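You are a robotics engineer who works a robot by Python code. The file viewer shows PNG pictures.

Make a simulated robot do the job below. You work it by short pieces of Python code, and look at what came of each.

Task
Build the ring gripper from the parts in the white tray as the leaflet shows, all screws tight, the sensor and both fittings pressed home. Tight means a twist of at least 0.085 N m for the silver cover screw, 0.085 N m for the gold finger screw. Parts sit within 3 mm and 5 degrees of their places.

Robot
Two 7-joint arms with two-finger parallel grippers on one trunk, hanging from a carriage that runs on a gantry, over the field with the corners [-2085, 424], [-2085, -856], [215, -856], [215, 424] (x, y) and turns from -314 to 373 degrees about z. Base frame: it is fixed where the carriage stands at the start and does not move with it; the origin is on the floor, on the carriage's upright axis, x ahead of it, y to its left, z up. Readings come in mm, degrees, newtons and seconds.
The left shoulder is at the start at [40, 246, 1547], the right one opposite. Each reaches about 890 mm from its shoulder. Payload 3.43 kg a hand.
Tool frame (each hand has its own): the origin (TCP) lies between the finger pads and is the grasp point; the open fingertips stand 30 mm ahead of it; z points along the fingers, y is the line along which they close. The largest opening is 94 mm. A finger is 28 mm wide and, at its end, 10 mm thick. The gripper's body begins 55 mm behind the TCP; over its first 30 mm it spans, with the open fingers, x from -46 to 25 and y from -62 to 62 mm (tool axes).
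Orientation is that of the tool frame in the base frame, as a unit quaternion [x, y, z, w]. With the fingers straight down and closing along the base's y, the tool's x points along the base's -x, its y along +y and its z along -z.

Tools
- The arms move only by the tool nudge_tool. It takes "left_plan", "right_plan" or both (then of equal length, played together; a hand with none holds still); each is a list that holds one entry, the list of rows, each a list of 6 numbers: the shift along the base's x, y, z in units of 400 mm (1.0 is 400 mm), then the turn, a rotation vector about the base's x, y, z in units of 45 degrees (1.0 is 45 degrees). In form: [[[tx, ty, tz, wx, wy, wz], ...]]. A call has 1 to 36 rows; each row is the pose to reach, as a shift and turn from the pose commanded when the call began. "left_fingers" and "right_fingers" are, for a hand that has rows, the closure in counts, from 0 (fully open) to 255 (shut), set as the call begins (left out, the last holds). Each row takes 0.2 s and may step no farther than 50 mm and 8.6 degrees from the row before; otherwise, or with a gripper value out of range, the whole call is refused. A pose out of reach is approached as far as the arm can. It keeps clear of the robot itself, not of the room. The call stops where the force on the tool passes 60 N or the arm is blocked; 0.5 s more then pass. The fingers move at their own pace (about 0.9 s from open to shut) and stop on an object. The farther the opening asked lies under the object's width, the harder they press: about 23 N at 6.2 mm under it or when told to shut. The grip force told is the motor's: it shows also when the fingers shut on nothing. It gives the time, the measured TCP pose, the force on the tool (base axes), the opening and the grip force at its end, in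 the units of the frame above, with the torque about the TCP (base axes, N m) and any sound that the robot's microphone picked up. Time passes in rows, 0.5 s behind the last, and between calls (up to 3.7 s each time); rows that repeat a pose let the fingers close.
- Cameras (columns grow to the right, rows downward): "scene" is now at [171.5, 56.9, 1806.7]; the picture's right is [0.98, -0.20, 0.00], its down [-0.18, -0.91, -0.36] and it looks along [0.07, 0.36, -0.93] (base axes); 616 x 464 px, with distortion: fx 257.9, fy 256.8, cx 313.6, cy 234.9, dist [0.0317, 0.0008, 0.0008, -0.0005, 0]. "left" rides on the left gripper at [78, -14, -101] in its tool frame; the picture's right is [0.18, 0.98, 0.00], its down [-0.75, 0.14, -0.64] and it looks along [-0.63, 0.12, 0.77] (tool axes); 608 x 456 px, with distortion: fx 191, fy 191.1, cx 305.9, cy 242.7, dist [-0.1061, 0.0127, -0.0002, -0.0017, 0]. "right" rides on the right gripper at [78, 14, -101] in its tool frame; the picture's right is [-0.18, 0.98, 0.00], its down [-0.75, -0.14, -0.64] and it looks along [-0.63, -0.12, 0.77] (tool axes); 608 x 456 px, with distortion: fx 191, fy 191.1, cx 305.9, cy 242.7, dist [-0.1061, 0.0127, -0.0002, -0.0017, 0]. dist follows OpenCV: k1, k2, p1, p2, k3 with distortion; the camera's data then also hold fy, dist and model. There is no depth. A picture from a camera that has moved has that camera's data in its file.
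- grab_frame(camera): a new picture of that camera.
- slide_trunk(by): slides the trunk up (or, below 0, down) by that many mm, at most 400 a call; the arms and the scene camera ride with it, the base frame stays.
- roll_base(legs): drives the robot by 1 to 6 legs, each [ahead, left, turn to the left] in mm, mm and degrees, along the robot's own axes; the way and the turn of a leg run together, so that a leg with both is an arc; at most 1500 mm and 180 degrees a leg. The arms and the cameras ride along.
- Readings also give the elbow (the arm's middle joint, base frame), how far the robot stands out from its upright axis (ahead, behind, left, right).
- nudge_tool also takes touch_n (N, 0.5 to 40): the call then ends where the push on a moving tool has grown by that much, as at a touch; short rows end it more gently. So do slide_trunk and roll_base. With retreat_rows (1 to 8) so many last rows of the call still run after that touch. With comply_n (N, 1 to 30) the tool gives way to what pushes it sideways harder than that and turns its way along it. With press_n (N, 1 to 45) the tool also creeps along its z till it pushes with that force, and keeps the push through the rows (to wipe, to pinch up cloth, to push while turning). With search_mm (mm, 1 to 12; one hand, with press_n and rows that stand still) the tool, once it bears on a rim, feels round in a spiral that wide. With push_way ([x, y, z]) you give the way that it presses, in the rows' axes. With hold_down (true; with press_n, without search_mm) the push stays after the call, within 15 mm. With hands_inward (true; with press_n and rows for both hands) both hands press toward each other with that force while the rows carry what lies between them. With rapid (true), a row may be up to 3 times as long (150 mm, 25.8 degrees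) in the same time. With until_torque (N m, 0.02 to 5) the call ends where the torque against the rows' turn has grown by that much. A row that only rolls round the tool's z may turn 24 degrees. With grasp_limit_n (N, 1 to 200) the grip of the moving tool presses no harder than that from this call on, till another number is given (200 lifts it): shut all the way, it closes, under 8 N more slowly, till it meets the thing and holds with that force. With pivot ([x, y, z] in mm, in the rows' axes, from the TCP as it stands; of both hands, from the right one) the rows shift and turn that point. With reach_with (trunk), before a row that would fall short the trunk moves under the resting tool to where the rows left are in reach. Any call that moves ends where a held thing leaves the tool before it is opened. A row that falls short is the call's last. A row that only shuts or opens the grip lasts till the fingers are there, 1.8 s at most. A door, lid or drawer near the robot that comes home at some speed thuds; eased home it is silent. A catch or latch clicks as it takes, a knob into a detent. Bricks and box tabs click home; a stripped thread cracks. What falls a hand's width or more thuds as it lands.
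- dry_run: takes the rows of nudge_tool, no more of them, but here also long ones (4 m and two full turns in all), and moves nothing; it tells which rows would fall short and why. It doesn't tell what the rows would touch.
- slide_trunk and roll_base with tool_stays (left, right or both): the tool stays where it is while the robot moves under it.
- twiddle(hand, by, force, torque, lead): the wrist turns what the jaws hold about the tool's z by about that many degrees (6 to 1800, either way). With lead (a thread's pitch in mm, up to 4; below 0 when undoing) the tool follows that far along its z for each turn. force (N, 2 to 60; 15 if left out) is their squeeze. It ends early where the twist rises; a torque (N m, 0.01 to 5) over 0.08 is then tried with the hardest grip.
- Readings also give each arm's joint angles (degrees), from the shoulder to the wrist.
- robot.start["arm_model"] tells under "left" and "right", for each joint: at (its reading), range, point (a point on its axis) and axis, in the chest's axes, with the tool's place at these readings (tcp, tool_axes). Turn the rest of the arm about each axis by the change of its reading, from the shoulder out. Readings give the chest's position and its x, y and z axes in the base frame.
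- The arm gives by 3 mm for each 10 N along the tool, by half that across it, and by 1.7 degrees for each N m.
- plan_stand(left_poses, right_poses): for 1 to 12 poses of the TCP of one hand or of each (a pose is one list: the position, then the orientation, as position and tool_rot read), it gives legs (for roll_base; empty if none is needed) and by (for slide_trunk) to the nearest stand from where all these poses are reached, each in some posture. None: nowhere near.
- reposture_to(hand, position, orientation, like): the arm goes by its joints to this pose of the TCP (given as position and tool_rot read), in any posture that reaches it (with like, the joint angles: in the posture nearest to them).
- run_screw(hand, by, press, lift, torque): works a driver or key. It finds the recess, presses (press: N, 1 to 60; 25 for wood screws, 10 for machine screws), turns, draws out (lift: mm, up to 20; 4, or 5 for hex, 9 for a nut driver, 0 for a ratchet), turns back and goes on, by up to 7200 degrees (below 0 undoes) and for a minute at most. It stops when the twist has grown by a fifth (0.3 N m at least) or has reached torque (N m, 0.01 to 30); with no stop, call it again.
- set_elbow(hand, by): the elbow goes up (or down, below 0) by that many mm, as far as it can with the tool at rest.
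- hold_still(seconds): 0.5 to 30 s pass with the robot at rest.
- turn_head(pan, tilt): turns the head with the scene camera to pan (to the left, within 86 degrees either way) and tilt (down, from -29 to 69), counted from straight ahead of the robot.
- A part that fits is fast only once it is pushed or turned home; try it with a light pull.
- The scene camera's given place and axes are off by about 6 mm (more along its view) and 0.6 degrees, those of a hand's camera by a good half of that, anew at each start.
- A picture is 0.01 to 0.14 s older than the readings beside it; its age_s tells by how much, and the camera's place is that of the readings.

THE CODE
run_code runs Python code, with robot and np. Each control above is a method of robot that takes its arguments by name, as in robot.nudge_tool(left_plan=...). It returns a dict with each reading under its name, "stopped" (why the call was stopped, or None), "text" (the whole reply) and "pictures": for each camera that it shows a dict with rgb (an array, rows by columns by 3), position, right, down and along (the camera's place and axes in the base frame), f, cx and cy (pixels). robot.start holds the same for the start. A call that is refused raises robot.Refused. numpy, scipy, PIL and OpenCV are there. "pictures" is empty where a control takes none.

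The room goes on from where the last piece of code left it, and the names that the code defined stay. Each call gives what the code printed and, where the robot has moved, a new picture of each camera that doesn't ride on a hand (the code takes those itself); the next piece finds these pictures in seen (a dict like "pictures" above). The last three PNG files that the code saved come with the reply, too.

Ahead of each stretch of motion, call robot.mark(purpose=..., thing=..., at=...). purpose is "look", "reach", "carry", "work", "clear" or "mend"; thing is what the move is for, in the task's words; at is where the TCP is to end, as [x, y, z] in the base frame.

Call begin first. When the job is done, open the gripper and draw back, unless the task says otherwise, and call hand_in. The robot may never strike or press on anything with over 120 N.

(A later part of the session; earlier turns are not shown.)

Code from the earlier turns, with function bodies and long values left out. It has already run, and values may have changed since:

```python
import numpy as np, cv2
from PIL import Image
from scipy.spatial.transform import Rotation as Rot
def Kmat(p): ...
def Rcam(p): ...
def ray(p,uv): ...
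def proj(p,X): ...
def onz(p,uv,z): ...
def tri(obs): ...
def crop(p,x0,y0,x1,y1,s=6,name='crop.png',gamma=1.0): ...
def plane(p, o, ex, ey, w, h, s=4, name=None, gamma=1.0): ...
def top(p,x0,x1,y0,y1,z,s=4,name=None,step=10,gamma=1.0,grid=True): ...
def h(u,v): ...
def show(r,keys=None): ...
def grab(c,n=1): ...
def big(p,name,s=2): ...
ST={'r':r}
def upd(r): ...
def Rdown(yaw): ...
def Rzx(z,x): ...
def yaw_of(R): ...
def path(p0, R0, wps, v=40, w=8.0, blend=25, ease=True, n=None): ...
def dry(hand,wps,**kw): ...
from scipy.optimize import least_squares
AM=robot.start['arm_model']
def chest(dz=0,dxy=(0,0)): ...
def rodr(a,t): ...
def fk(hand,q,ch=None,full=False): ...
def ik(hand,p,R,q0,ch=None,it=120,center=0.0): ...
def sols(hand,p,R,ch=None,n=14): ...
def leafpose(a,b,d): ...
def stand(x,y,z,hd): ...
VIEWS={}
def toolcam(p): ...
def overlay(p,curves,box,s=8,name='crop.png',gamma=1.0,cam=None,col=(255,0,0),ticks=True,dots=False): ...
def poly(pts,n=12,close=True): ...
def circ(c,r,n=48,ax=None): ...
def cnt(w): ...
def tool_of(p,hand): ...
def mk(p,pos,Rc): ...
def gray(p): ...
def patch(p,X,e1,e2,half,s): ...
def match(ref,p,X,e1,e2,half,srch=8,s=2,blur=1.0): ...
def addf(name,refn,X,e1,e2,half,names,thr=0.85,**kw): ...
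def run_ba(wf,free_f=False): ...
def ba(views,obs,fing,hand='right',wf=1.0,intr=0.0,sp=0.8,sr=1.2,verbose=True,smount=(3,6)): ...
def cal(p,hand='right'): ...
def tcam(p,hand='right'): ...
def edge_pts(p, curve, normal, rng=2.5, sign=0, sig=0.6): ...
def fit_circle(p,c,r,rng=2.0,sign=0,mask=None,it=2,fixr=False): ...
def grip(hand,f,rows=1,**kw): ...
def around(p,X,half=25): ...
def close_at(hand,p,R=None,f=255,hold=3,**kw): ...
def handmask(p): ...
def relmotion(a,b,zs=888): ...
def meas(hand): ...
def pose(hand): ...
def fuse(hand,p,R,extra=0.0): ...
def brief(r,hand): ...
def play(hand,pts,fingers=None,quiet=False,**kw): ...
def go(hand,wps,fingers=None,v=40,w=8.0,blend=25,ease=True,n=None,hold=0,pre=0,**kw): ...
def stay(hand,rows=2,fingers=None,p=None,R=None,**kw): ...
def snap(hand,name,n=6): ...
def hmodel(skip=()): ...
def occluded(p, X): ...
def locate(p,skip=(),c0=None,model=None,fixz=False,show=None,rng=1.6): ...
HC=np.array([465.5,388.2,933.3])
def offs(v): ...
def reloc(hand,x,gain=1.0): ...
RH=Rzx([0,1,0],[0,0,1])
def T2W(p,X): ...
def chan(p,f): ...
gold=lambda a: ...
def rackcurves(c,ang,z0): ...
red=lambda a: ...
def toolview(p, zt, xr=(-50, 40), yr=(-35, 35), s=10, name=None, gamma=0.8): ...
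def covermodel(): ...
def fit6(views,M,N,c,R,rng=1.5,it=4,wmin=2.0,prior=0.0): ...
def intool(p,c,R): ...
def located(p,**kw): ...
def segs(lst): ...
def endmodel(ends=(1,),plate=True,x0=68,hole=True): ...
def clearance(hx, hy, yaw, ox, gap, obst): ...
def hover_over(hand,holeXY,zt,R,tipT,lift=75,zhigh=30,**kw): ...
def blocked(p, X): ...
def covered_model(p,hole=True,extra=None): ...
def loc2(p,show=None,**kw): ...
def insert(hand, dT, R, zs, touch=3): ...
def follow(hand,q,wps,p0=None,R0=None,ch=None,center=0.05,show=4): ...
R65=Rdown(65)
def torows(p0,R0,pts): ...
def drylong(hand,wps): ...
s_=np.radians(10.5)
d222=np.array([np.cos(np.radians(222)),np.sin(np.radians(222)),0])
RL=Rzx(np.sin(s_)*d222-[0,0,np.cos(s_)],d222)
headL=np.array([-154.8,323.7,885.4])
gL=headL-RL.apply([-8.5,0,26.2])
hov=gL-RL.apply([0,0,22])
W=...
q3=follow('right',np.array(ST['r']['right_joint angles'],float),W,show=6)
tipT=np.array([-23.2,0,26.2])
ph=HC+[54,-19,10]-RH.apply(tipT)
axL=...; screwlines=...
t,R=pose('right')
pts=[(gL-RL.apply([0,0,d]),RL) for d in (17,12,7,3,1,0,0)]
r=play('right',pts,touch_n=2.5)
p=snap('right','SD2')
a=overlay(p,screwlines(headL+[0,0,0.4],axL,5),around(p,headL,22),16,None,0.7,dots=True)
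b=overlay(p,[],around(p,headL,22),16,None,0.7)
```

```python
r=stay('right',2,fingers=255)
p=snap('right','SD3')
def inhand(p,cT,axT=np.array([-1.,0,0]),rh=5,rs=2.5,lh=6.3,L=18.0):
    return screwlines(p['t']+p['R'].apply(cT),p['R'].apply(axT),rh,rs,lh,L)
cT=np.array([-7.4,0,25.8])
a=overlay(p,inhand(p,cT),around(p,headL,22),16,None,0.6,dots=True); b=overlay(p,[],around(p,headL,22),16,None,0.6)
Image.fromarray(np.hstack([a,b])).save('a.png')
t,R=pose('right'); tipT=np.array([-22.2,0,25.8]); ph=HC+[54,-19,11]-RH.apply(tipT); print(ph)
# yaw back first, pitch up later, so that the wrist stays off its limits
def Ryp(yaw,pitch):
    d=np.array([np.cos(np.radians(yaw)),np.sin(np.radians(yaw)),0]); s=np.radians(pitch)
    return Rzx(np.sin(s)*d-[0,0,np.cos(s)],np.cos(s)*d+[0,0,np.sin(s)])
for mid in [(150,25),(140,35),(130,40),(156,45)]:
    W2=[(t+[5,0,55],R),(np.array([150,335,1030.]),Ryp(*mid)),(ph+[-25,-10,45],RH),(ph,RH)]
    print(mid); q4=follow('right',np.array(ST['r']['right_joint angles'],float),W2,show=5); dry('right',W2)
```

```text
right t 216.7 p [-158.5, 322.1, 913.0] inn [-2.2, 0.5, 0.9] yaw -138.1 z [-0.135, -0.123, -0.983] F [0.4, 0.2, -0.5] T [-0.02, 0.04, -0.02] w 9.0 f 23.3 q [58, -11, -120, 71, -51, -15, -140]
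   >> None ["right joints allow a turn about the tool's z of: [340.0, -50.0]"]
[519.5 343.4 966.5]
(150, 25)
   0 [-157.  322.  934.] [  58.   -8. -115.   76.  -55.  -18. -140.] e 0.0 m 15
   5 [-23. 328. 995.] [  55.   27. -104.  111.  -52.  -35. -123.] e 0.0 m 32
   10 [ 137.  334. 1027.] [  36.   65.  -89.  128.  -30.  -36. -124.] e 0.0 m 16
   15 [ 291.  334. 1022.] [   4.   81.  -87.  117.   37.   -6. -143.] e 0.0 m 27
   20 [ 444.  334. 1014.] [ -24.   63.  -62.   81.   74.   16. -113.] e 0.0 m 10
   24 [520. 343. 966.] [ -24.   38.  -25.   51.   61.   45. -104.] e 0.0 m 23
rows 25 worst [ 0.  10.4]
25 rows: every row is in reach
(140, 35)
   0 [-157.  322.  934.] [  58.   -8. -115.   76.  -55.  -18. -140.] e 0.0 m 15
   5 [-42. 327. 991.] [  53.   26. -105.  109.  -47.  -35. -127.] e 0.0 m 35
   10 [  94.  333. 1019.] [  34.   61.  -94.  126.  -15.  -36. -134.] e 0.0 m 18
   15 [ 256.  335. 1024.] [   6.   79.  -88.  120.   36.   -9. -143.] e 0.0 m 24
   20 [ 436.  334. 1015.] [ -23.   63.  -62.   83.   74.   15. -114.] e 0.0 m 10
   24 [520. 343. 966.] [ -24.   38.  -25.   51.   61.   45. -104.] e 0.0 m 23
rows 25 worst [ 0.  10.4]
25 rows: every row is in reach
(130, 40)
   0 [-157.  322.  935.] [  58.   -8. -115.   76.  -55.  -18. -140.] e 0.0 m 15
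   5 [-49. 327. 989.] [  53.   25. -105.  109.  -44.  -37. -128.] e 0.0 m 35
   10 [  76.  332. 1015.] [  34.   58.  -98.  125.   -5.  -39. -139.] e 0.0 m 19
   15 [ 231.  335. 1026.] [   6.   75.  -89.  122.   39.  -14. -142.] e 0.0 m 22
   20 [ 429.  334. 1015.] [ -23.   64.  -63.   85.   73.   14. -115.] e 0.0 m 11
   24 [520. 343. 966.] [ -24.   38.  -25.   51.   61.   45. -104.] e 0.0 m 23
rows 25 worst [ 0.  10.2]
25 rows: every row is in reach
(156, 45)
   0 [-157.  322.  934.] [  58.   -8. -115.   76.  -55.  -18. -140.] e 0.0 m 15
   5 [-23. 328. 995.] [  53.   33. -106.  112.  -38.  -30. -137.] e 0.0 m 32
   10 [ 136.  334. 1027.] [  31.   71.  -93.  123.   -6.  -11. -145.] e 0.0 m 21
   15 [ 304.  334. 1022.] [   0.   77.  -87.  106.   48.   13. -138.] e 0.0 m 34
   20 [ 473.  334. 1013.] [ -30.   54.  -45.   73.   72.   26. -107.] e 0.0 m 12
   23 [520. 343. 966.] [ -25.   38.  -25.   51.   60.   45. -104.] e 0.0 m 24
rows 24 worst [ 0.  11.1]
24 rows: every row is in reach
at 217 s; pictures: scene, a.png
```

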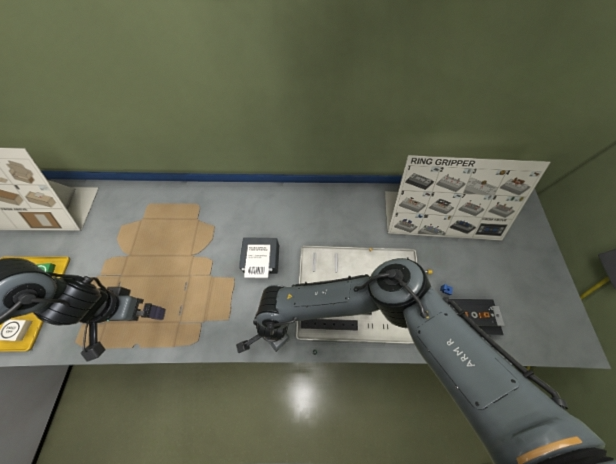

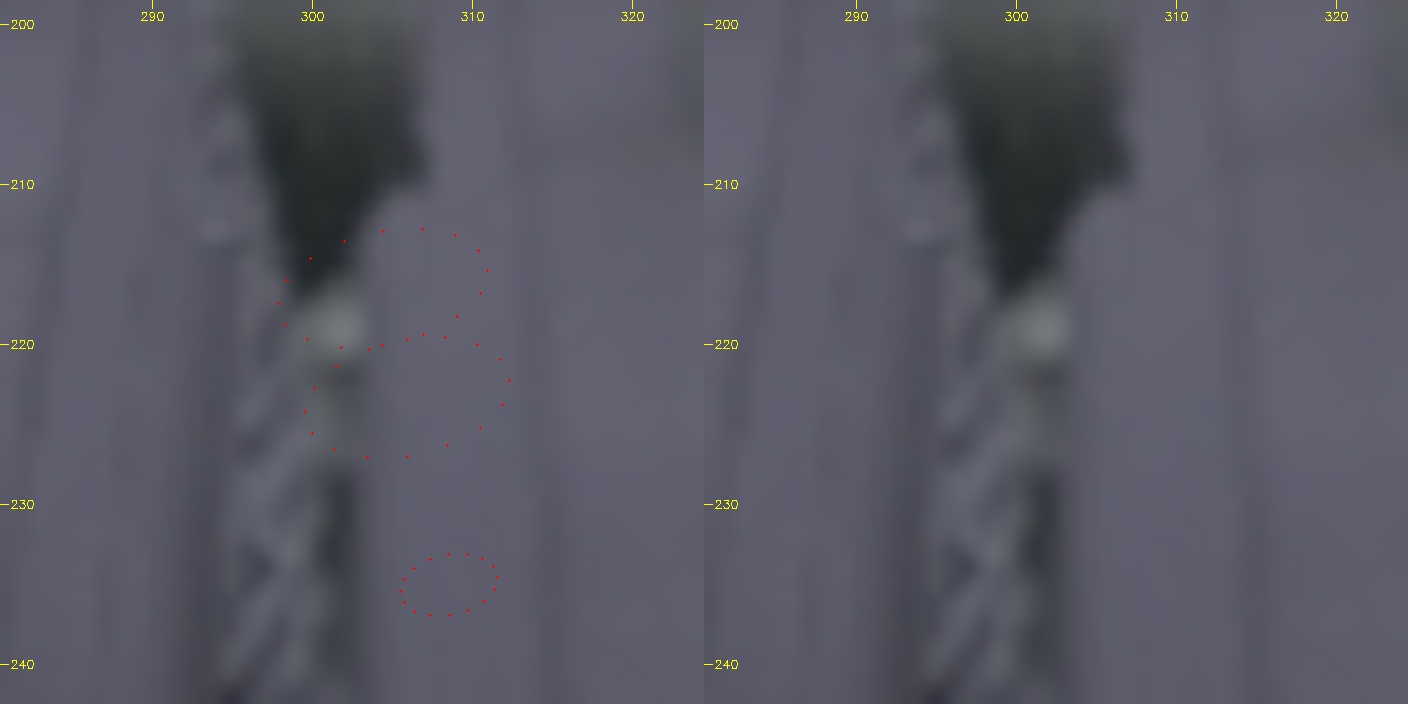

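```python
t,R=pose('right')
robot.mark(purpose='carry',thing='silver cover screw',at=(ph-[0,0,11]).tolist())
W2=[(t+[5,0,55],R),(np.array([150,335,1030.]),Ryp(150,25)),(ph+[-25,-10,45],RH),(ph,RH)]
r=go('right',W2,hold=2)
p=snap('right','SD4'); big(p,'a.png'); x=loc2(p,'b.png')
print('hole in tool',p['R'].inv().apply(x[:3]+[54,-19,6]-p['t']))
```

```text
right t 222.3 p [520.3, 343.1, 967.6] inn [1.1, -0.4, 1.5] yaw 24.9 z [-0.003, 1.0, -0.001] F [-0.1, -0.7, 1.0] T [-0.02, -0.02, 0.02] w 9.0 f 23.1 q [-16, 40, -48, 39, 78, 33, -88]
   >> None ["right joints allow a turn about the tool's z of: [360.0, -90.0]"]
housing [465.19 388.4  933.8   -8.27] n 93 med 0.26
hole in tool [-27.78  -1.    26.33]
at 222 s; pictures: scene, a.png, b.png
```

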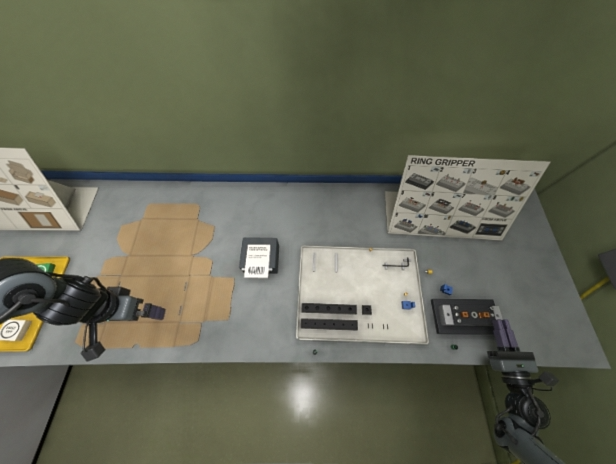

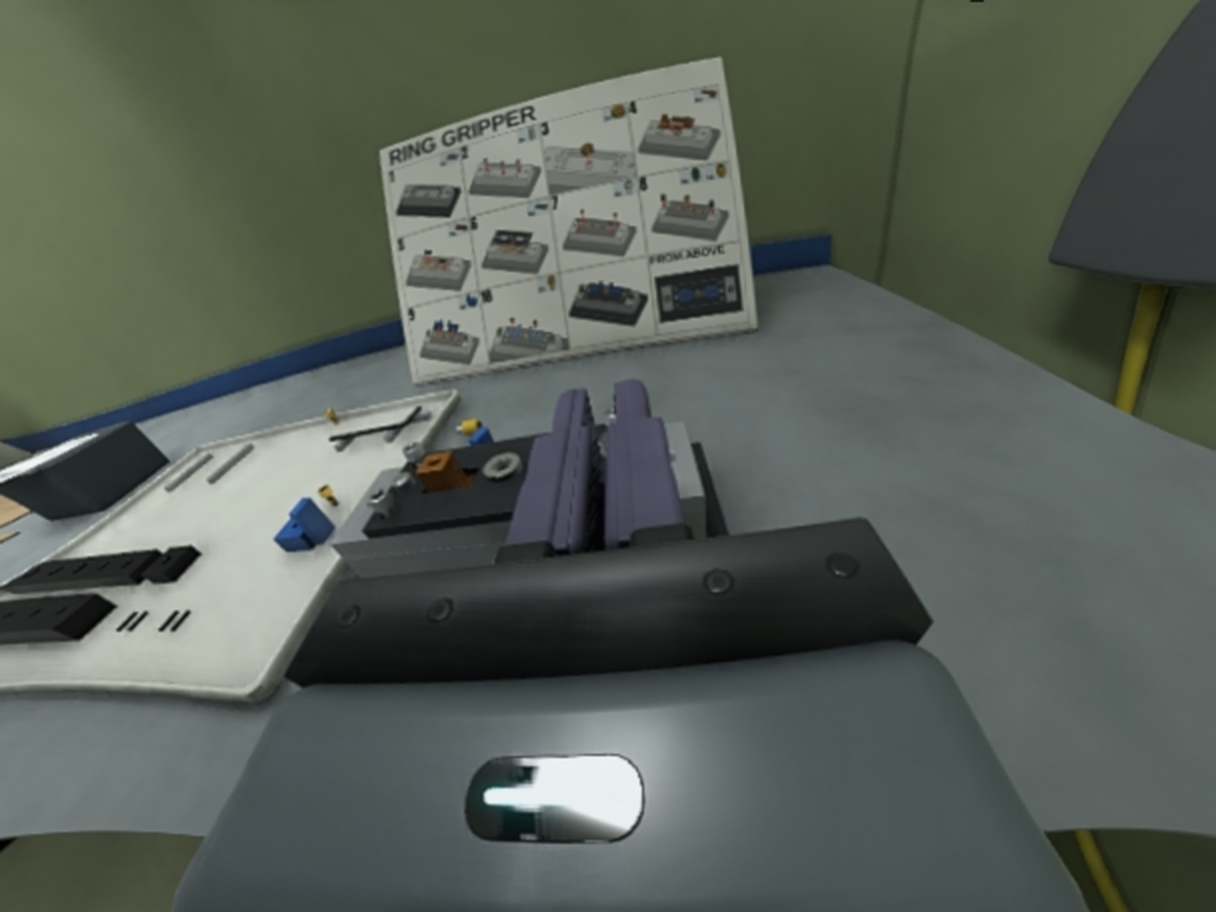

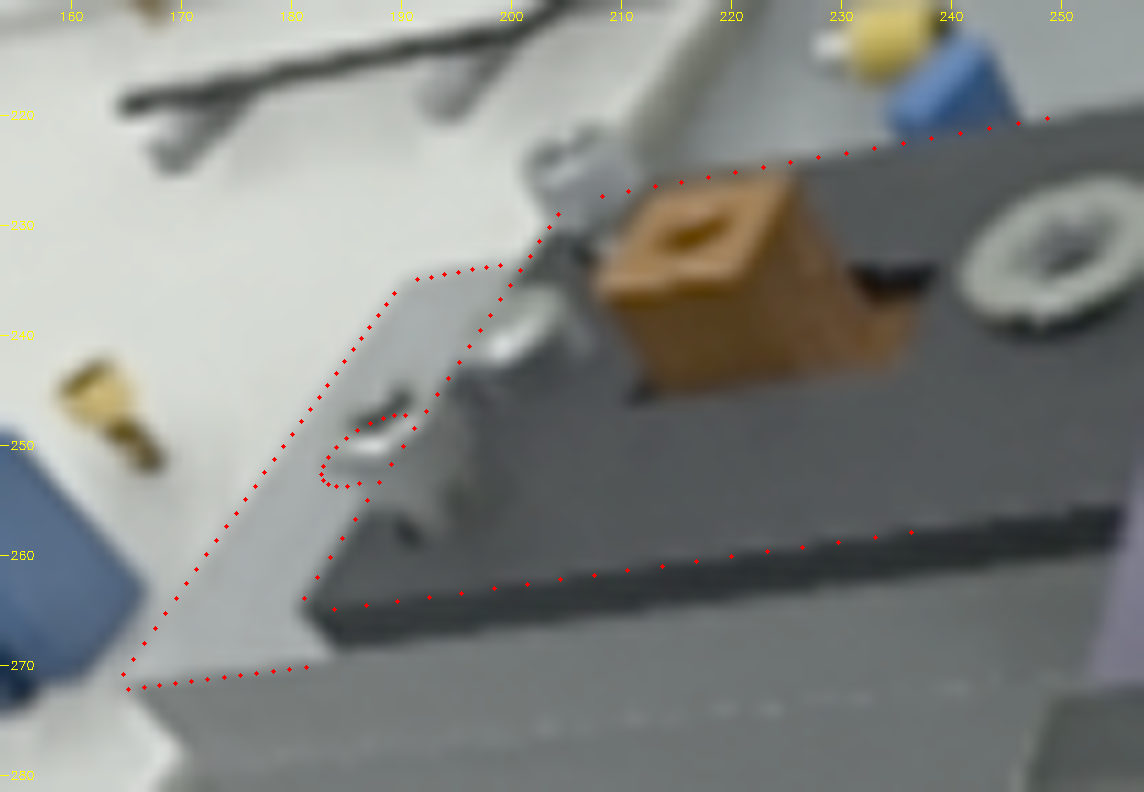

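```python
def seg(a,b,n,nrm):
    P=np.linspace(np.array(a,float),np.array(b,float),n); return P,np.tile(np.array(nrm,float),(n,1))
def levelmodel():
    S=[seg([-62,-29,6],[15,-29,6],30,[0,1,0]),seg([-64,-27,6],[-64,-18,6],6,[1,0,0]),seg([-88,-26,0],[-88,26,0],20,[1,0,0]),seg([-86,-29,0],[-72,-29,0],8,[0,1,0]),
       seg([-86,29,0],[-72,29,0],8,[0,1,0]),seg([-30,29,6],[5,29,6],14,[0,1,0]),seg([88,-24,0],[88,26,0],24,[1,0,0]),seg([80,29,0],[86,29,0],5,[0,1,0]),seg([81,-29,0],[86,-29,0],5,[0,1,0]),
       seg([100,-30,-34.2],[100,50,-34.2],20,[1,0,0])]
    return np.concatenate([s[0] for s in S]),np.concatenate([s[1] for s in S])
ML,NL=levelmodel()
def loclevel(p,show=None,M=ML,N=NL,yaw=2e-3):
    c=HC.copy(); Rz=Rot.from_rotvec([0,0,yaw]); M=Rz.apply(M)
    for it in range(4):
        Q,w,ok=edge_pts(p,c+M,N,2.5 if it<2 else 1.5); ok&=w>1.0
        uv=proj(p,Q[ok]); W=np.sqrt(np.clip(w[ok]/10,0,1)); Mo,No=M[ok],N[ok]; T=np.cross(No,[0,0,1.])
        def res(c):
            a=proj(p,c+Mo); tt=proj(p,c+Mo+T)-a; tt/=np.linalg.norm(tt,axis=1,keepdims=True); d=uv-a
            return np.r_[(d[:,0]*tt[:,1]-d[:,1]*tt[:,0])*W,(c-HC)*0.05]
        s=least_squares(res,c,loss='cauchy',f_scale=0.25); c=s.x
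    print('housing',c,'n',ok.sum(),'med %.2f'%np.median(np.abs(s.fun)),'sd',0.25*np.sqrt(np.diag(np.linalg.inv(s.jac.T@s.jac))))
    if show: overlay(p,[q for q in c+M]+[circ(c+[0,0,11],9.5)],(155,200,375,285),6,show,0.7,dots=True)
    return c
c=loclevel(p,'a.png'); print('hole in tool',p['R'].inv().apply(c+[54,-19,6]-p['t']))
```

```text
housing [465.18 388.8  933.77] n 128 med 0.15 sd [0.05 0.15 0.09]
hole in tool [-27.81  -1.02  26.73]
at 222 s; pictures: a.png
```

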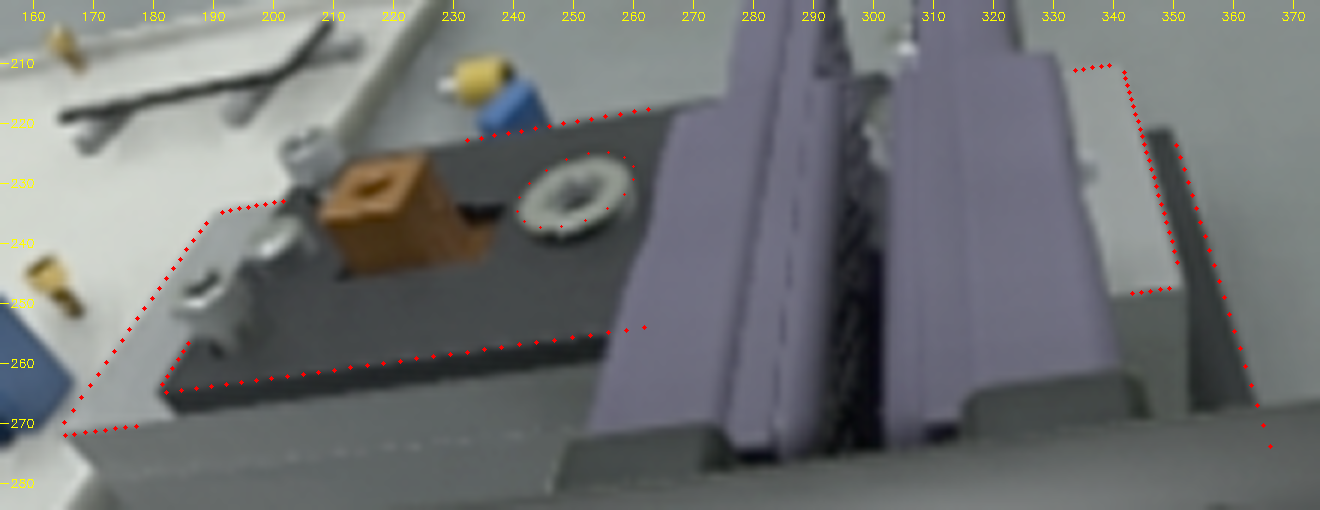

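```python
t,R=pose('right'); g=t+R.apply([-3.6,-0.8,0.6])
r=play('right',[((t+g)/2,RH),(g,RH),(g,RH)])
p=snap('right','SD5'); c=loclevel(p); hT=p['R'].inv().apply(c+[54,-19,6]-p['t']); print('hole in tool',hT)
```

```text
right t 223.1 p [519.0, 343.7, 963.8] inn [-1.1, -0.0, -0.5] yaw 6.5 z [0.002, 1.0, -0.0] F [0.5, 0.9, 0.2] T [0.01, 0.01, -0.04] w 9.0 f 22.5 q [-16, 39, -43, 39, 76, 36, -90]
   >> None ["right joints allow a turn about the tool's z of: [360.0, -90.0]"]
code111:16: RuntimeWarning: invalid value encountered in divide
  a=proj(p,c+Mo); tt=proj(p,c+Mo+T)-a; tt/=np.linalg.norm(tt,axis=1,keepdims=True); d=uv-a
housing [465.88 388.29 934.4 ] n 129 med 0.15 sd [0.05 0.14 0.08]
hole in tool [-23.38   0.85  25.63]
at 223 s; pictures: scene
```

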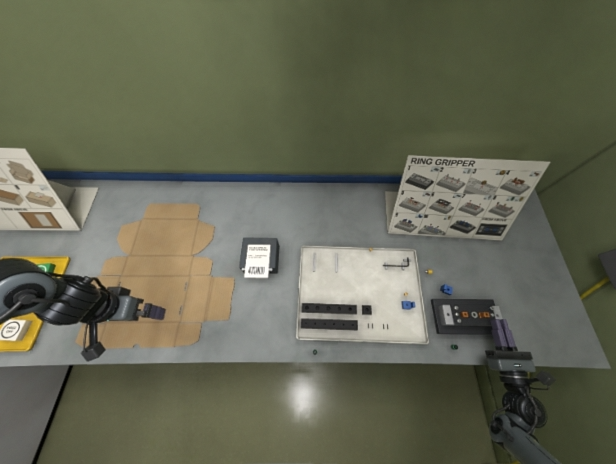

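```python
t,R=pose('right'); g=t+R.apply([0,0.7,0])
r=play('right',[(g-[0,0,z],RH) for z in (0.3,1.5,3,4.5,5.8,6.8,6.8)],touch_n=3)
p=snap('right','SD6'); c=loclevel(p,'a.png'); hT=p['R'].inv().apply(c+[54,-19,6]-p['t']); print('hole in tool',hT,'tip in by',hT[0]+22.2)
```

```text
right t 224.9 p [519.8, 343.7, 957.8] inn [0.2, 0.2, 0.0] yaw 3.5 z [0.001, 1.0, -0.0] F [0.0, -0.5, 1.1] T [0.04, -0.01, -0.01] w 8.9 f 23.0 q [-18, 36, -35, 40, 71, 42, -94]
   >> stopped in row 6 (right hand): the force on the tool changed by as much as was asked; the commanded pose now lies on the row's line, as far along as the tool got ["right joints allow a turn about the tool's z of: [360.0, -90.0]", "stopped in row 6 (right hand): the force on the tool changed by as much as was asked; the commanded pose now lies on the row's line, as far along as the tool got"]
housing [465.76 388.43 933.98] n 135 med 0.15 sd [0.05 0.13 0.07]
hole in tool [-17.77  -0.04  25.7 ] tip in by 4.432309296464663
at 225 s; pictures: scene, a.png
```

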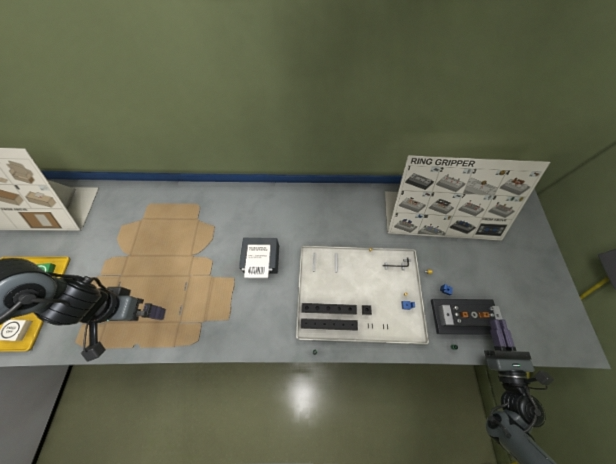

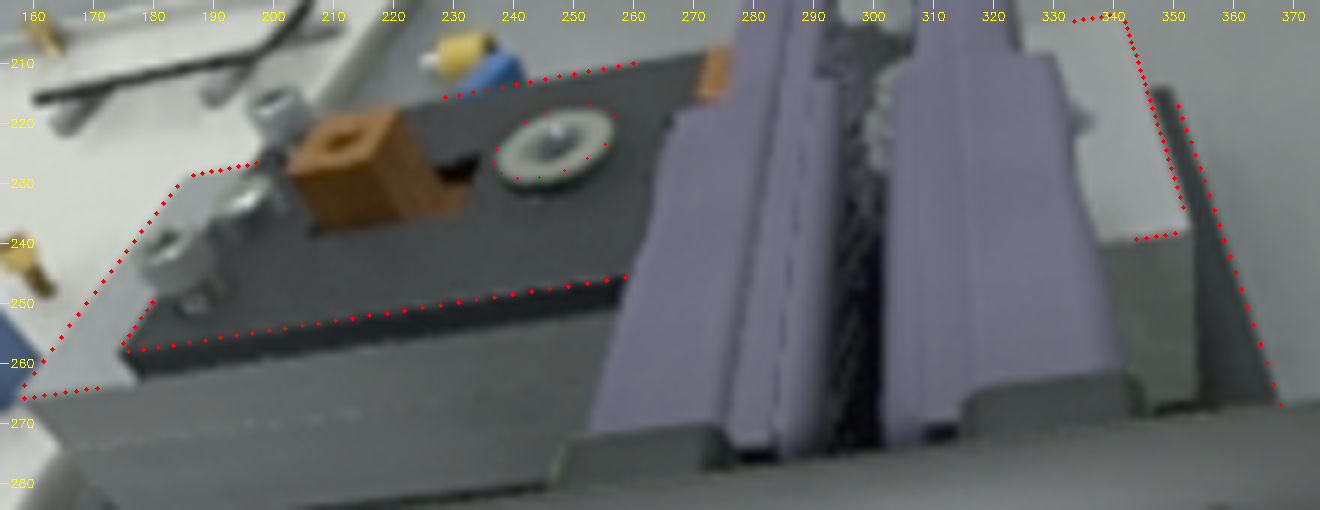

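```python
ims=[overlay(VIEWS[n],inhand(VIEWS[n],cT),(285,200,320,245),14,None,0.6,dots=True) for n in ('SD3','SD5','SD6')]
Image.fromarray(np.hstack(ims)).save('a.png')
```

```text
at 225 s; pictures: a.png
```

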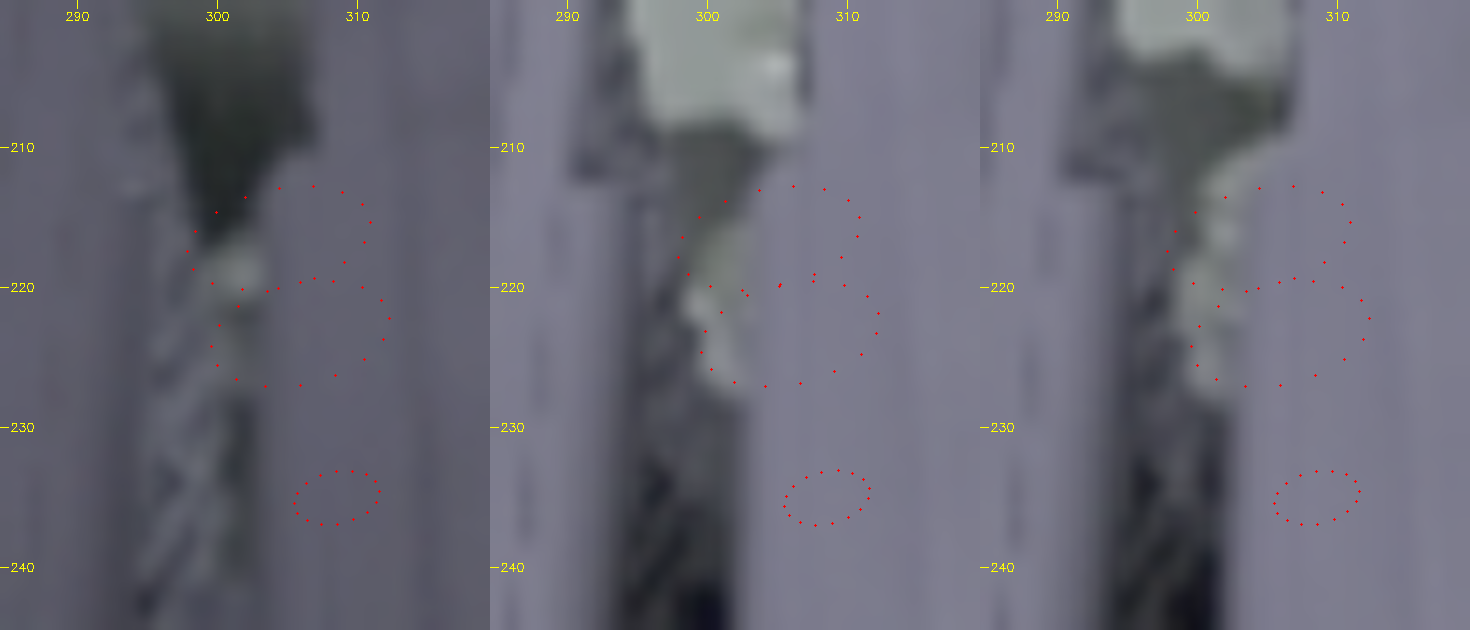

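```python
X=np.array([262,570,893.5]); ims=[]
L=[]
for n,q in VIEWS.items():
    uv=proj(q,[[212,560,893.5],[305,557,893.5],[306,591,893.5]]); d=q['position']-X
    if (uv[:,0]>3).all() and (uv[:,0]<605).all() and (uv[:,1]>3).all() and (uv[:,1]<275).all() and np.linalg.norm(d)<330: L.append((np.linalg.norm(d),n,d))
L.sort(key=lambda a:a[0])
for _,n,d in L[:12]: print(n,d.round(0))
for _,n,d in L[:8]:
    im=top(VIEWS[n],200,325,535,600,893.5,s=6,gamma=0.9); cv2.putText(im,n,(60,80),0,0.7,(255,0,0),2); ims.append(im)
Image.fromarray(np.vstack([np.hstack(ims[i:i+2]) for i in range(0,len(ims)//2*2,2)])).save('a.png')
print(ST['r']['text'])
```

```text
SP11 [102. -66. 120.]
SP12 [102. -67. 120.]
SP10 [107. -69. 120.]
G2 [-129.  -47.  120.]
G3 [-129.  -47.  120.]
SP9 [109. -80. 140.]
SB1 [ -26. -122.  156.]
G1 [-129.  -50.  162.]
SP8 [104. -99. 158.]
T1 [ -68. -167.  211.]
SA5 [ 204. -129.  179.]
SA4 [ 203. -129.  189.]
t: 224.9
left_position: [-479.1, 371.4, 1097.3]
left_tool_rot: [-0.706, 0.708, 0.001, 0.0]
left_wrist_force: [0.3, -0.3, 0.0]
left_torque: [0.0, -0.02, 0.02]
left_grip_width: 94.1
left_finger_force: 0.0
left_joint angles: [-1.4, 83.9, -23.7, 118.2, -70.3, -17.0, 116.4]
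left_elbow: [-616.1, 141.1, 1462.5]
right_position: [520.0, 343.9, 957.9]
right_tool_rot: [0.502, 0.498, 0.501, -0.499]
right_wrist_force: [0.0, -0.5, 1.1]
right_torque: [0.04, -0.01, -0.01]
right_grip_width: 8.9
right_finger_force: 23.0
right_joint angles: [-17.6, 36.5, -35.2, 39.7, 70.6, 42.4, -93.7]
right_elbow: [395.2, 48.5, 1233.9]
right joints allow a turn about the tool's z of: [360.0, -90.0]
trunk travel left (down, up): [-664.0, 117.0]
robot x, y, heading: [-37.8, 71.4, 89.7]
stands out: [363.0, 100.0, 654.0, 602.0]
chest position: [-36.0, 71.8, 1511.1]
chest axes: [[0.0041, 1.0, 0.0], [-1.0, 0.0041, -0.0001], [-0.0001, 0.0, 1.0]]
head pan, tilt: [0.1, 66.0]
stopped in row 6 (right hand): the force on the tool changed by as much as was asked; the commanded pose now lies on the row's line, as far along as the tool got
at 225 s; pictures: a.png
```

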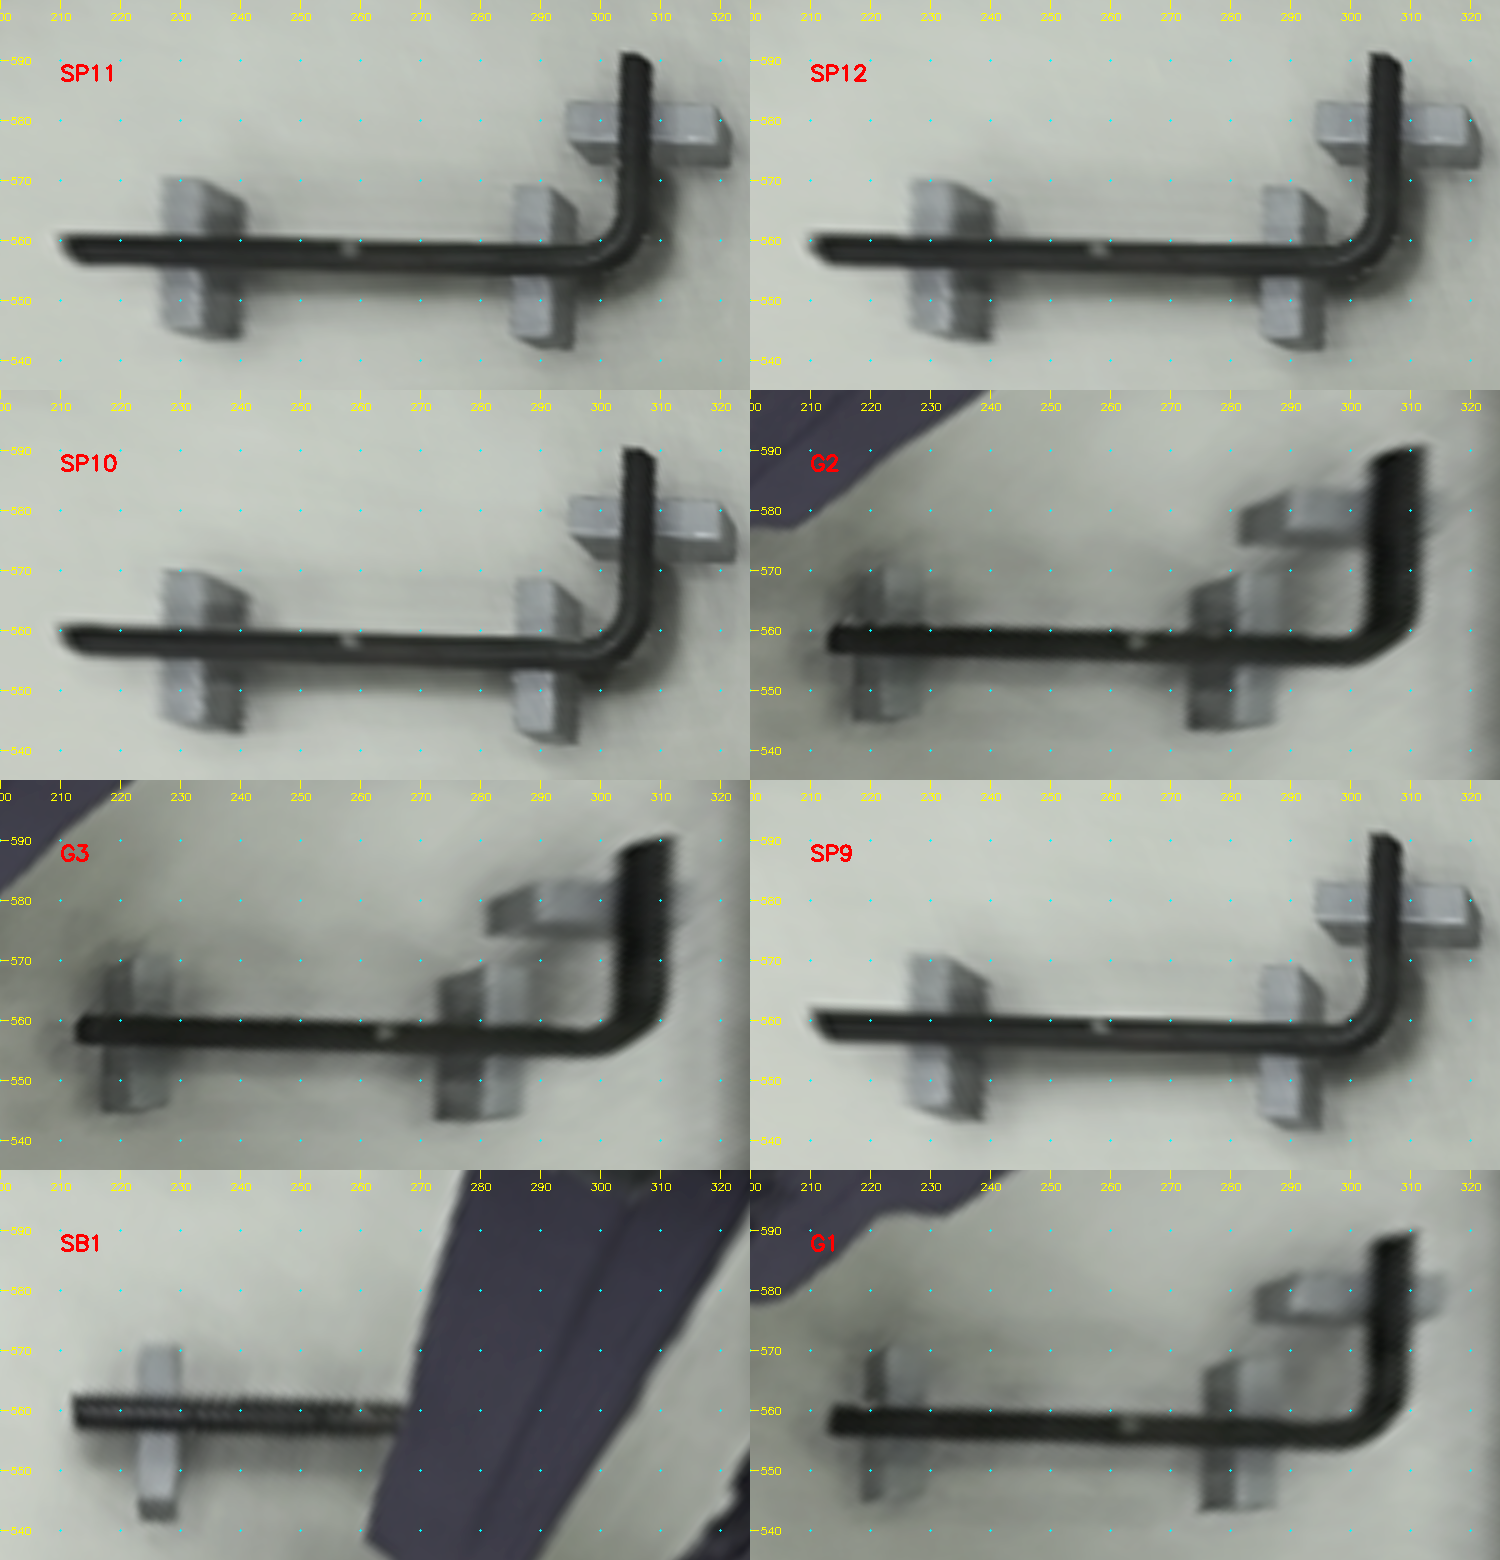

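```python
print(AM['left']['range'])
t,R=pose('right'); qr=np.array(ST['r']['right_joint angles'],float); ql=np.array(ST['r']['left_joint angles'],float)
RK=Rdown(-1.4); gK=np.array([249.2,558.1,919.3])
WK=[(t+[0,-25,8],RH),(np.array([440,380,1050.]),Ryp(50,45)),(gK+[15,-15,70],RK),(gK+[0,0,25],RK),(gK,RK)]
qk=follow('right',qr,WK,show=4); dry('right',WK)
cR=np.array([57.3,0,25.]); cLz=-5
def hopose(P,psi,th,s):
    Rr=Ryp(psi,th); pr=P-Rr.apply(cR); Rl_=Rzx(Rr.apply([-1,0,0]),Rr.apply([0,-s,0])); pl_=P-Rl_.apply([0,0,cLz]); return pr,Rr,pl_,Rl_
res=[]
for P in [np.array([x_,y_,z_],float) for x_ in (-80,0,80) for y_ in (400,480) for z_ in (1040,1130)]:
    for psi in (150,165,180):
        for th in (30,45,60):
            pr,Rr,pl_,Rl_=hopose(P,psi,th,1)
            q=qk.copy()
            for f in (0.33,0.66,1):
                q,e,m=ik('right',gK+(pr-gK)*f+[0,0,60*(1-f)],Ryp(psi*f,th*f),q,it=25 if f<1 else 50,center=0.3)
            if e>0.5: continue
            for s in (1,-1):
                pr,Rr,pl_,Rl_=hopose(P,psi,th,s); p0,R0=pose('left'); q2=ql.copy()
                for f in (0.5,1): q2,e2,m2=ik('left',p0+(pl_-p0)*f,Rot.from_rotvec((Rl_*R0.inv()).as_rotvec()*f)*R0,q2,it=25 if f<1 else 50,center=0.3)
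                if e2<0.5: res.append((min(m,m2),P,psi,th,s,q,q2))
res.sort(key=lambda a:-a[0])
for a in res[:14]: print(round(a[0]),a[1],a[2:5],a[5].round(0),a[6].round(0))
```

```text
[[-66.0, 170.0], [-23.0, 147.0], [-147.0, 147.0], [2.0, 144.0], [-84.0, 84.0], [-115.0, 115.0], [-172.0, 172.0]]
   0 [519. 325. 964.] [-24.  37. -28.  47.  67.  45. -99.] e 0.0 m 17
   4 [ 478.  350. 1009.] [ -37.   64.  -40.   99.   60.  -15. -112.] e 0.0 m 24
   8 [ 432.  388. 1047.] [-18.  79. -45. 121.  25. -63. -82.] e 0.0 m 23
   12 [ 349.  464. 1019.] [ -8.  26.   4. 106. -63. -82. -47.] e 0.0 m 21
   16 [267. 540. 987.] [  9.  -0.  16.  85. -41. -95. -65.] e 0.0 m 20
   19 [249. 558. 919.] [ 13.   7.   4.  68. -38. -80. -56.] e 0.0 m 30
rows 20 worst [ 0.  17.4]
20 rows: every row is in reach
38 [ -80.  480. 1040.] (180, 30, -1) [  59.   32.  -93.   96.  -46.  -11. -129.] [ 32.  40. -64.  90. -41.  13. -66.]
37 [   0.  480. 1040.] (180, 30, -1) [  58.   43.  -92.  100.  -46.   -7. -135.] [ 33.  30. -66.  87. -40.   6. -64.]
36 [ -80.  480. 1040.] (180, 45, -1) [  56.   35.  -99.   92.  -28.    3. -136.] [ 37.  39. -67.  95. -48.  -3. -58.]
35 [ -80.  400. 1040.] (180, 30, 1) [  49.   37.  -89.  109.  -47.  -22. -128.] [ 12.  41. -48. 102. -47.   3. 108.]
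35 [ -80.  400. 1040.] (180, 30, -1) [  49.   37.  -89.  109.  -47.  -22. -128.] [ 20.  45. -61. 103. -37.   6. -67.]
35 [   0.  480. 1040.] (180, 30, 1) [  58.   43.  -92.  100.  -46.   -7. -135.] [ 25.  26. -53.  85. -49.   1. 109.]
34 [ -80.  480. 1040.] (180, 30, 1) [  59.   32.  -93.   96.  -46.  -11. -129.] [ 25.  36. -53.  88. -50.   9. 109.]
34 [   0.  480. 1130.] (180, 45, -1) [  54.   52.  -82.  107.  -43.    5. -136.] [ 49.  33. -73. 103. -50.  -9. -40.]
33 [ -80.  480. 1130.] (180, 45, -1) [  56.   41.  -85.  105.  -41.   -2. -131.] [ 47.  44. -70. 108. -51.  -3. -44.]
33 [ -80.  400. 1040.] (180, 45, -1) [  48.   41.  -96.  105.  -26.   -7. -139.] [ 25.  44. -63. 108. -46. -12. -59.]
32 [ -80.  400. 1040.] (180, 45, 1) [  48.   41.  -96.  105.  -26.   -7. -139.] [ 18.  41. -53. 108. -52. -14. 118.]
32 [  80.  480. 1040.] (165, 30, 1) [  41.   56.  -75.  107.  -45.  -13. -133.] [ 41.  13. -69.  68. -52.  12. 107.]
31 [   0.  480. 1040.] (165, 30, 1) [  45.   46.  -79.  107.  -45.  -20. -127.] [ 41.  24. -70.  75. -53.  17. 107.]
31 [ -80.  480. 1040.] (165, 30, 1) [  48.   34.  -84.  103.  -45.  -26. -120.] [ 42.  34. -72.  79. -53.  24. 105.]
at 225 s; pictures: scene
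```

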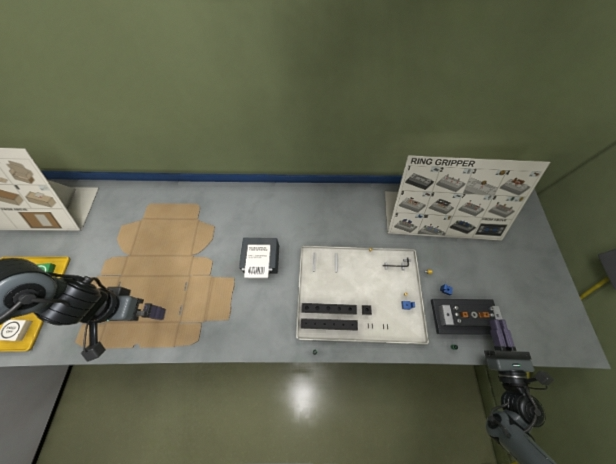

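```python
PH=np.array([-20,440,1075.]); prH,RrH,plH,RlH=hopose(PH,180,40,1); print(prH,plH)
W3=[(gK+[0,0,60],RK),(np.array([150,500,1070.]),Ryp(90,20)),(prH,RrH)]
drylong('right',WK+W3)
drylong('left',[(plH-RlH.apply([0,0,60]),RlH),(plH,RlH)])
print(ST['r']['chest position'])
Lp=[HC+[sx*54,sy*19,16+85] for sx in (-1,1) for sy in (-1,1)]
Rp=[(HC+[76,0,50],Rdown(0)),(np.array([403,298,925.]),Rdown(0)),(np.array([378,540,912.]),Rdown(0)),(np.array([280,422,915.]),Rdown(0)),(np.array([174,613,927.]),Rdown(0))]
out=[]
for sx in (215,150):
  for sy in (70,130,190):
    for hd in (55,70,80,90):
        ch=stand(sx,sy,1511,hd)
        ml=[];mr=[]
        for P in (Lp[0],Lp[2],Lp[3]):
            q,e,m=ik('left',P,Rdown(hd-90),[50,10,-100,90,-60,-20,0],ch,it=50,center=0.3); lim=np.array(AM['left']['range'])[:6]
            ml.append(-e if e>0.5 else np.min(np.minimum(q[:6]-lim[:,0],lim[:,1]-q[:6])))
        for P,R_ in Rp:
            q,e,m=ik('right',P,R_,[50,30,-100,90,-60,-20,20],ch,it=50,center=0.3); mr.append(-e if e>0.5 else m)
        print(sx,sy,hd,np.round(ml),np.round(mr))
```

```text
[  39.96  440.   1057.32] [ -16.17  440.   1071.79]
every row is in reach
every row is in reach
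[-36.0, 71.8, 1511.1]
215 70 55 [17. 15. 16.] [  18.   17. -117.    9. -409.]
215 70 70 [ 15. -21. -27.] [  19.   19.   15.   17. -212.]
215 70 80 [   8. -151. -201.] [  21.   22.   22.   18. -100.]
215 70 90 [ -15. -245. -271.] [25. 26. 23. 19.  3.]
215 130 55 [16. 12. 15.] [   18.    17.     8.    16. -1246.]
215 130 70 [ 13. -37. -24.] [  20.   20.   20.   16. -231.]
215 130 80 [   5. -143. -145.] [22. 24. 21. 17.  1.]
215 130 90 [ -22. -228. -237.] [28. 30. 23. 19. 13.]
215 190 55 [14.  7. 10.] [  18.   18.   19.   13. -183.]
215 190 70 [  8. -69. -47.] [20. 24. 19. 15. -8.]
215 190 80 [   1. -155. -145.] [25. 29. 21. 16.  9.]
215 190 90 [ -40. -224. -226.] [21. 25. 23. 18. 17.]
150 70 55 [16.  3.  3.] [  18.   19. -163.   15. -335.]
150 70 70 [   7. -237. -267.] [  20.   22.   21.   18. -133.]
150 70 80 [ -44. -281. -282.] [ 23.  26.  22.  20. -19.]
150 70 90 [-153. -386. -414.] [28. 33. 24. 22. 16.]
150 130 55 [15.  1.  2.] [  19.   20.   13.   16. -285.]
150 130 70 [   4. -180. -228.] [ 21.  25.  21.  18. -36.]
150 130 80 [ -52. -283. -274.] [25. 31. 22. 20. 11.]
150 130 90 [-141. -355. -369.] [31. 28. 25. 22. 19.]
150 190 55 [ 12. -41. -10.] [ 19.  22.  19.  16. -92.]
150 190 70 [   0. -204. -194.] [23. 31. 21. 18.  8.]
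150 190 80 [ -75. -284. -281.] [29. 27. 23. 20. 18.]
150 190 90 [-143. -352. -352.] [24. 24. 26. 22. 18.]
at 225 s; pictures: scene
```

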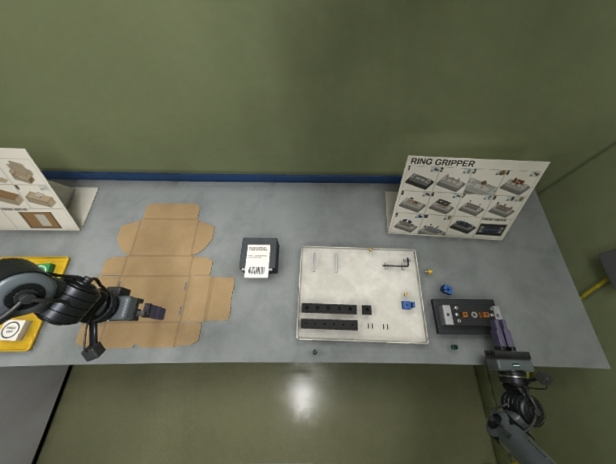

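```python
t,R=pose('right')
robot.mark(purpose='clear',thing='silver cover screw',at=(t+[0,-22,10]).tolist())
r=go('right',[(t+[0,-12,2],RH),(t+[0,-22,12],RH)],fingers=cnt(16),pre=2,v=12,blend=6)
p=snap('right','SD7'); overlay(p,[],(155,180,375,285),6,'a.png',0.7);
```

```text
right t 227.0 p [519.6, 321.8, 970.3] inn [-0.4, 0.2, 1.2] yaw 29.0 z [0.001, 1.0, -0.0] F [0.0, -0.3, -0.2] T [0.02, 0.04, 0.0] w 15.7 f 0.1 q [-24, 39, -33, 47, 71, 41, -96]
   >> None ["right joints allow a turn about the tool's z of: [360.0, -80.0]"]
at 227 s; pictures: scene, a.png
```

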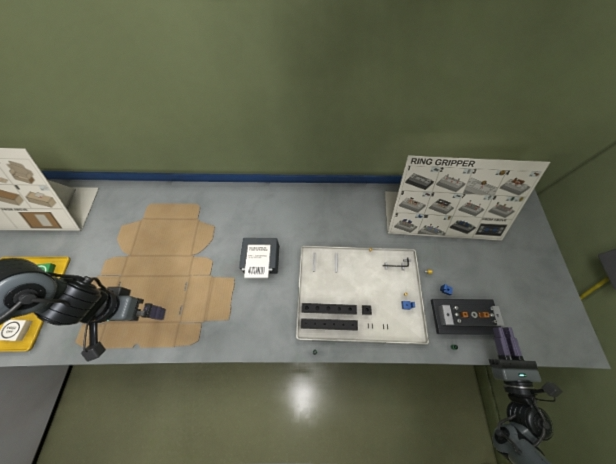

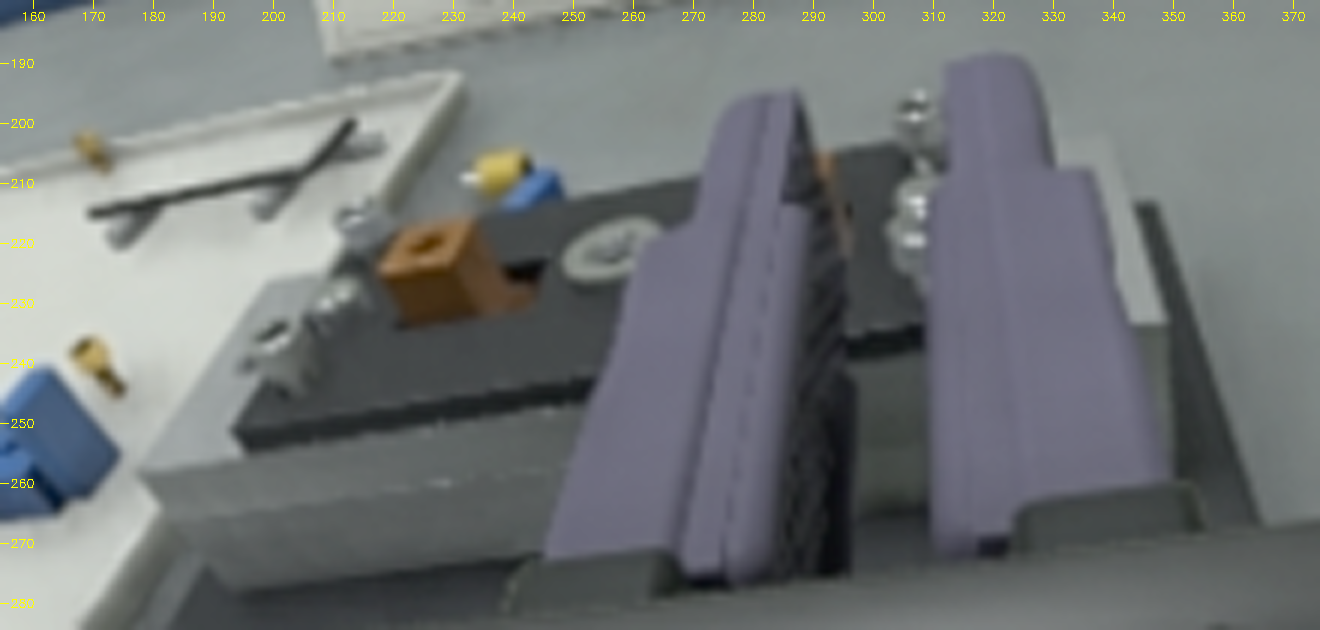

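```python
t,R=pose('right')
robot.mark(purpose='reach',thing='hex key',at=gK.tolist())
WK=[(t+[-10,0,40],RH),(np.array([440,380,1050.]),Ryp(50,45)),(gK+[15,-15,70],RK),(gK+[0,0,25],RK)]
r=go('right',WK,hold=2)
p=snap('right','KY1'); big(p,'a.png'); toolview(p,894.3,(-45,70),(-45,25),9,'b.png');
```

```text
right t 231.5 p [249.6, 558.3, 944.1] inn [0.7, 0.3, -0.3] yaw -1.3 z [-0.001, -0.0, -1.0] F [-0.5, 0.3, 0.2] T [0.01, 0.0, 0.0] w 15.7 f 0.1 q [10, 2, 6, 77, -10, -87, -85]
   >> None ["right joints allow a turn about the tool's z of: [190.0, -230.0]"]
at 232 s; pictures: scene, a.png, b.png
```

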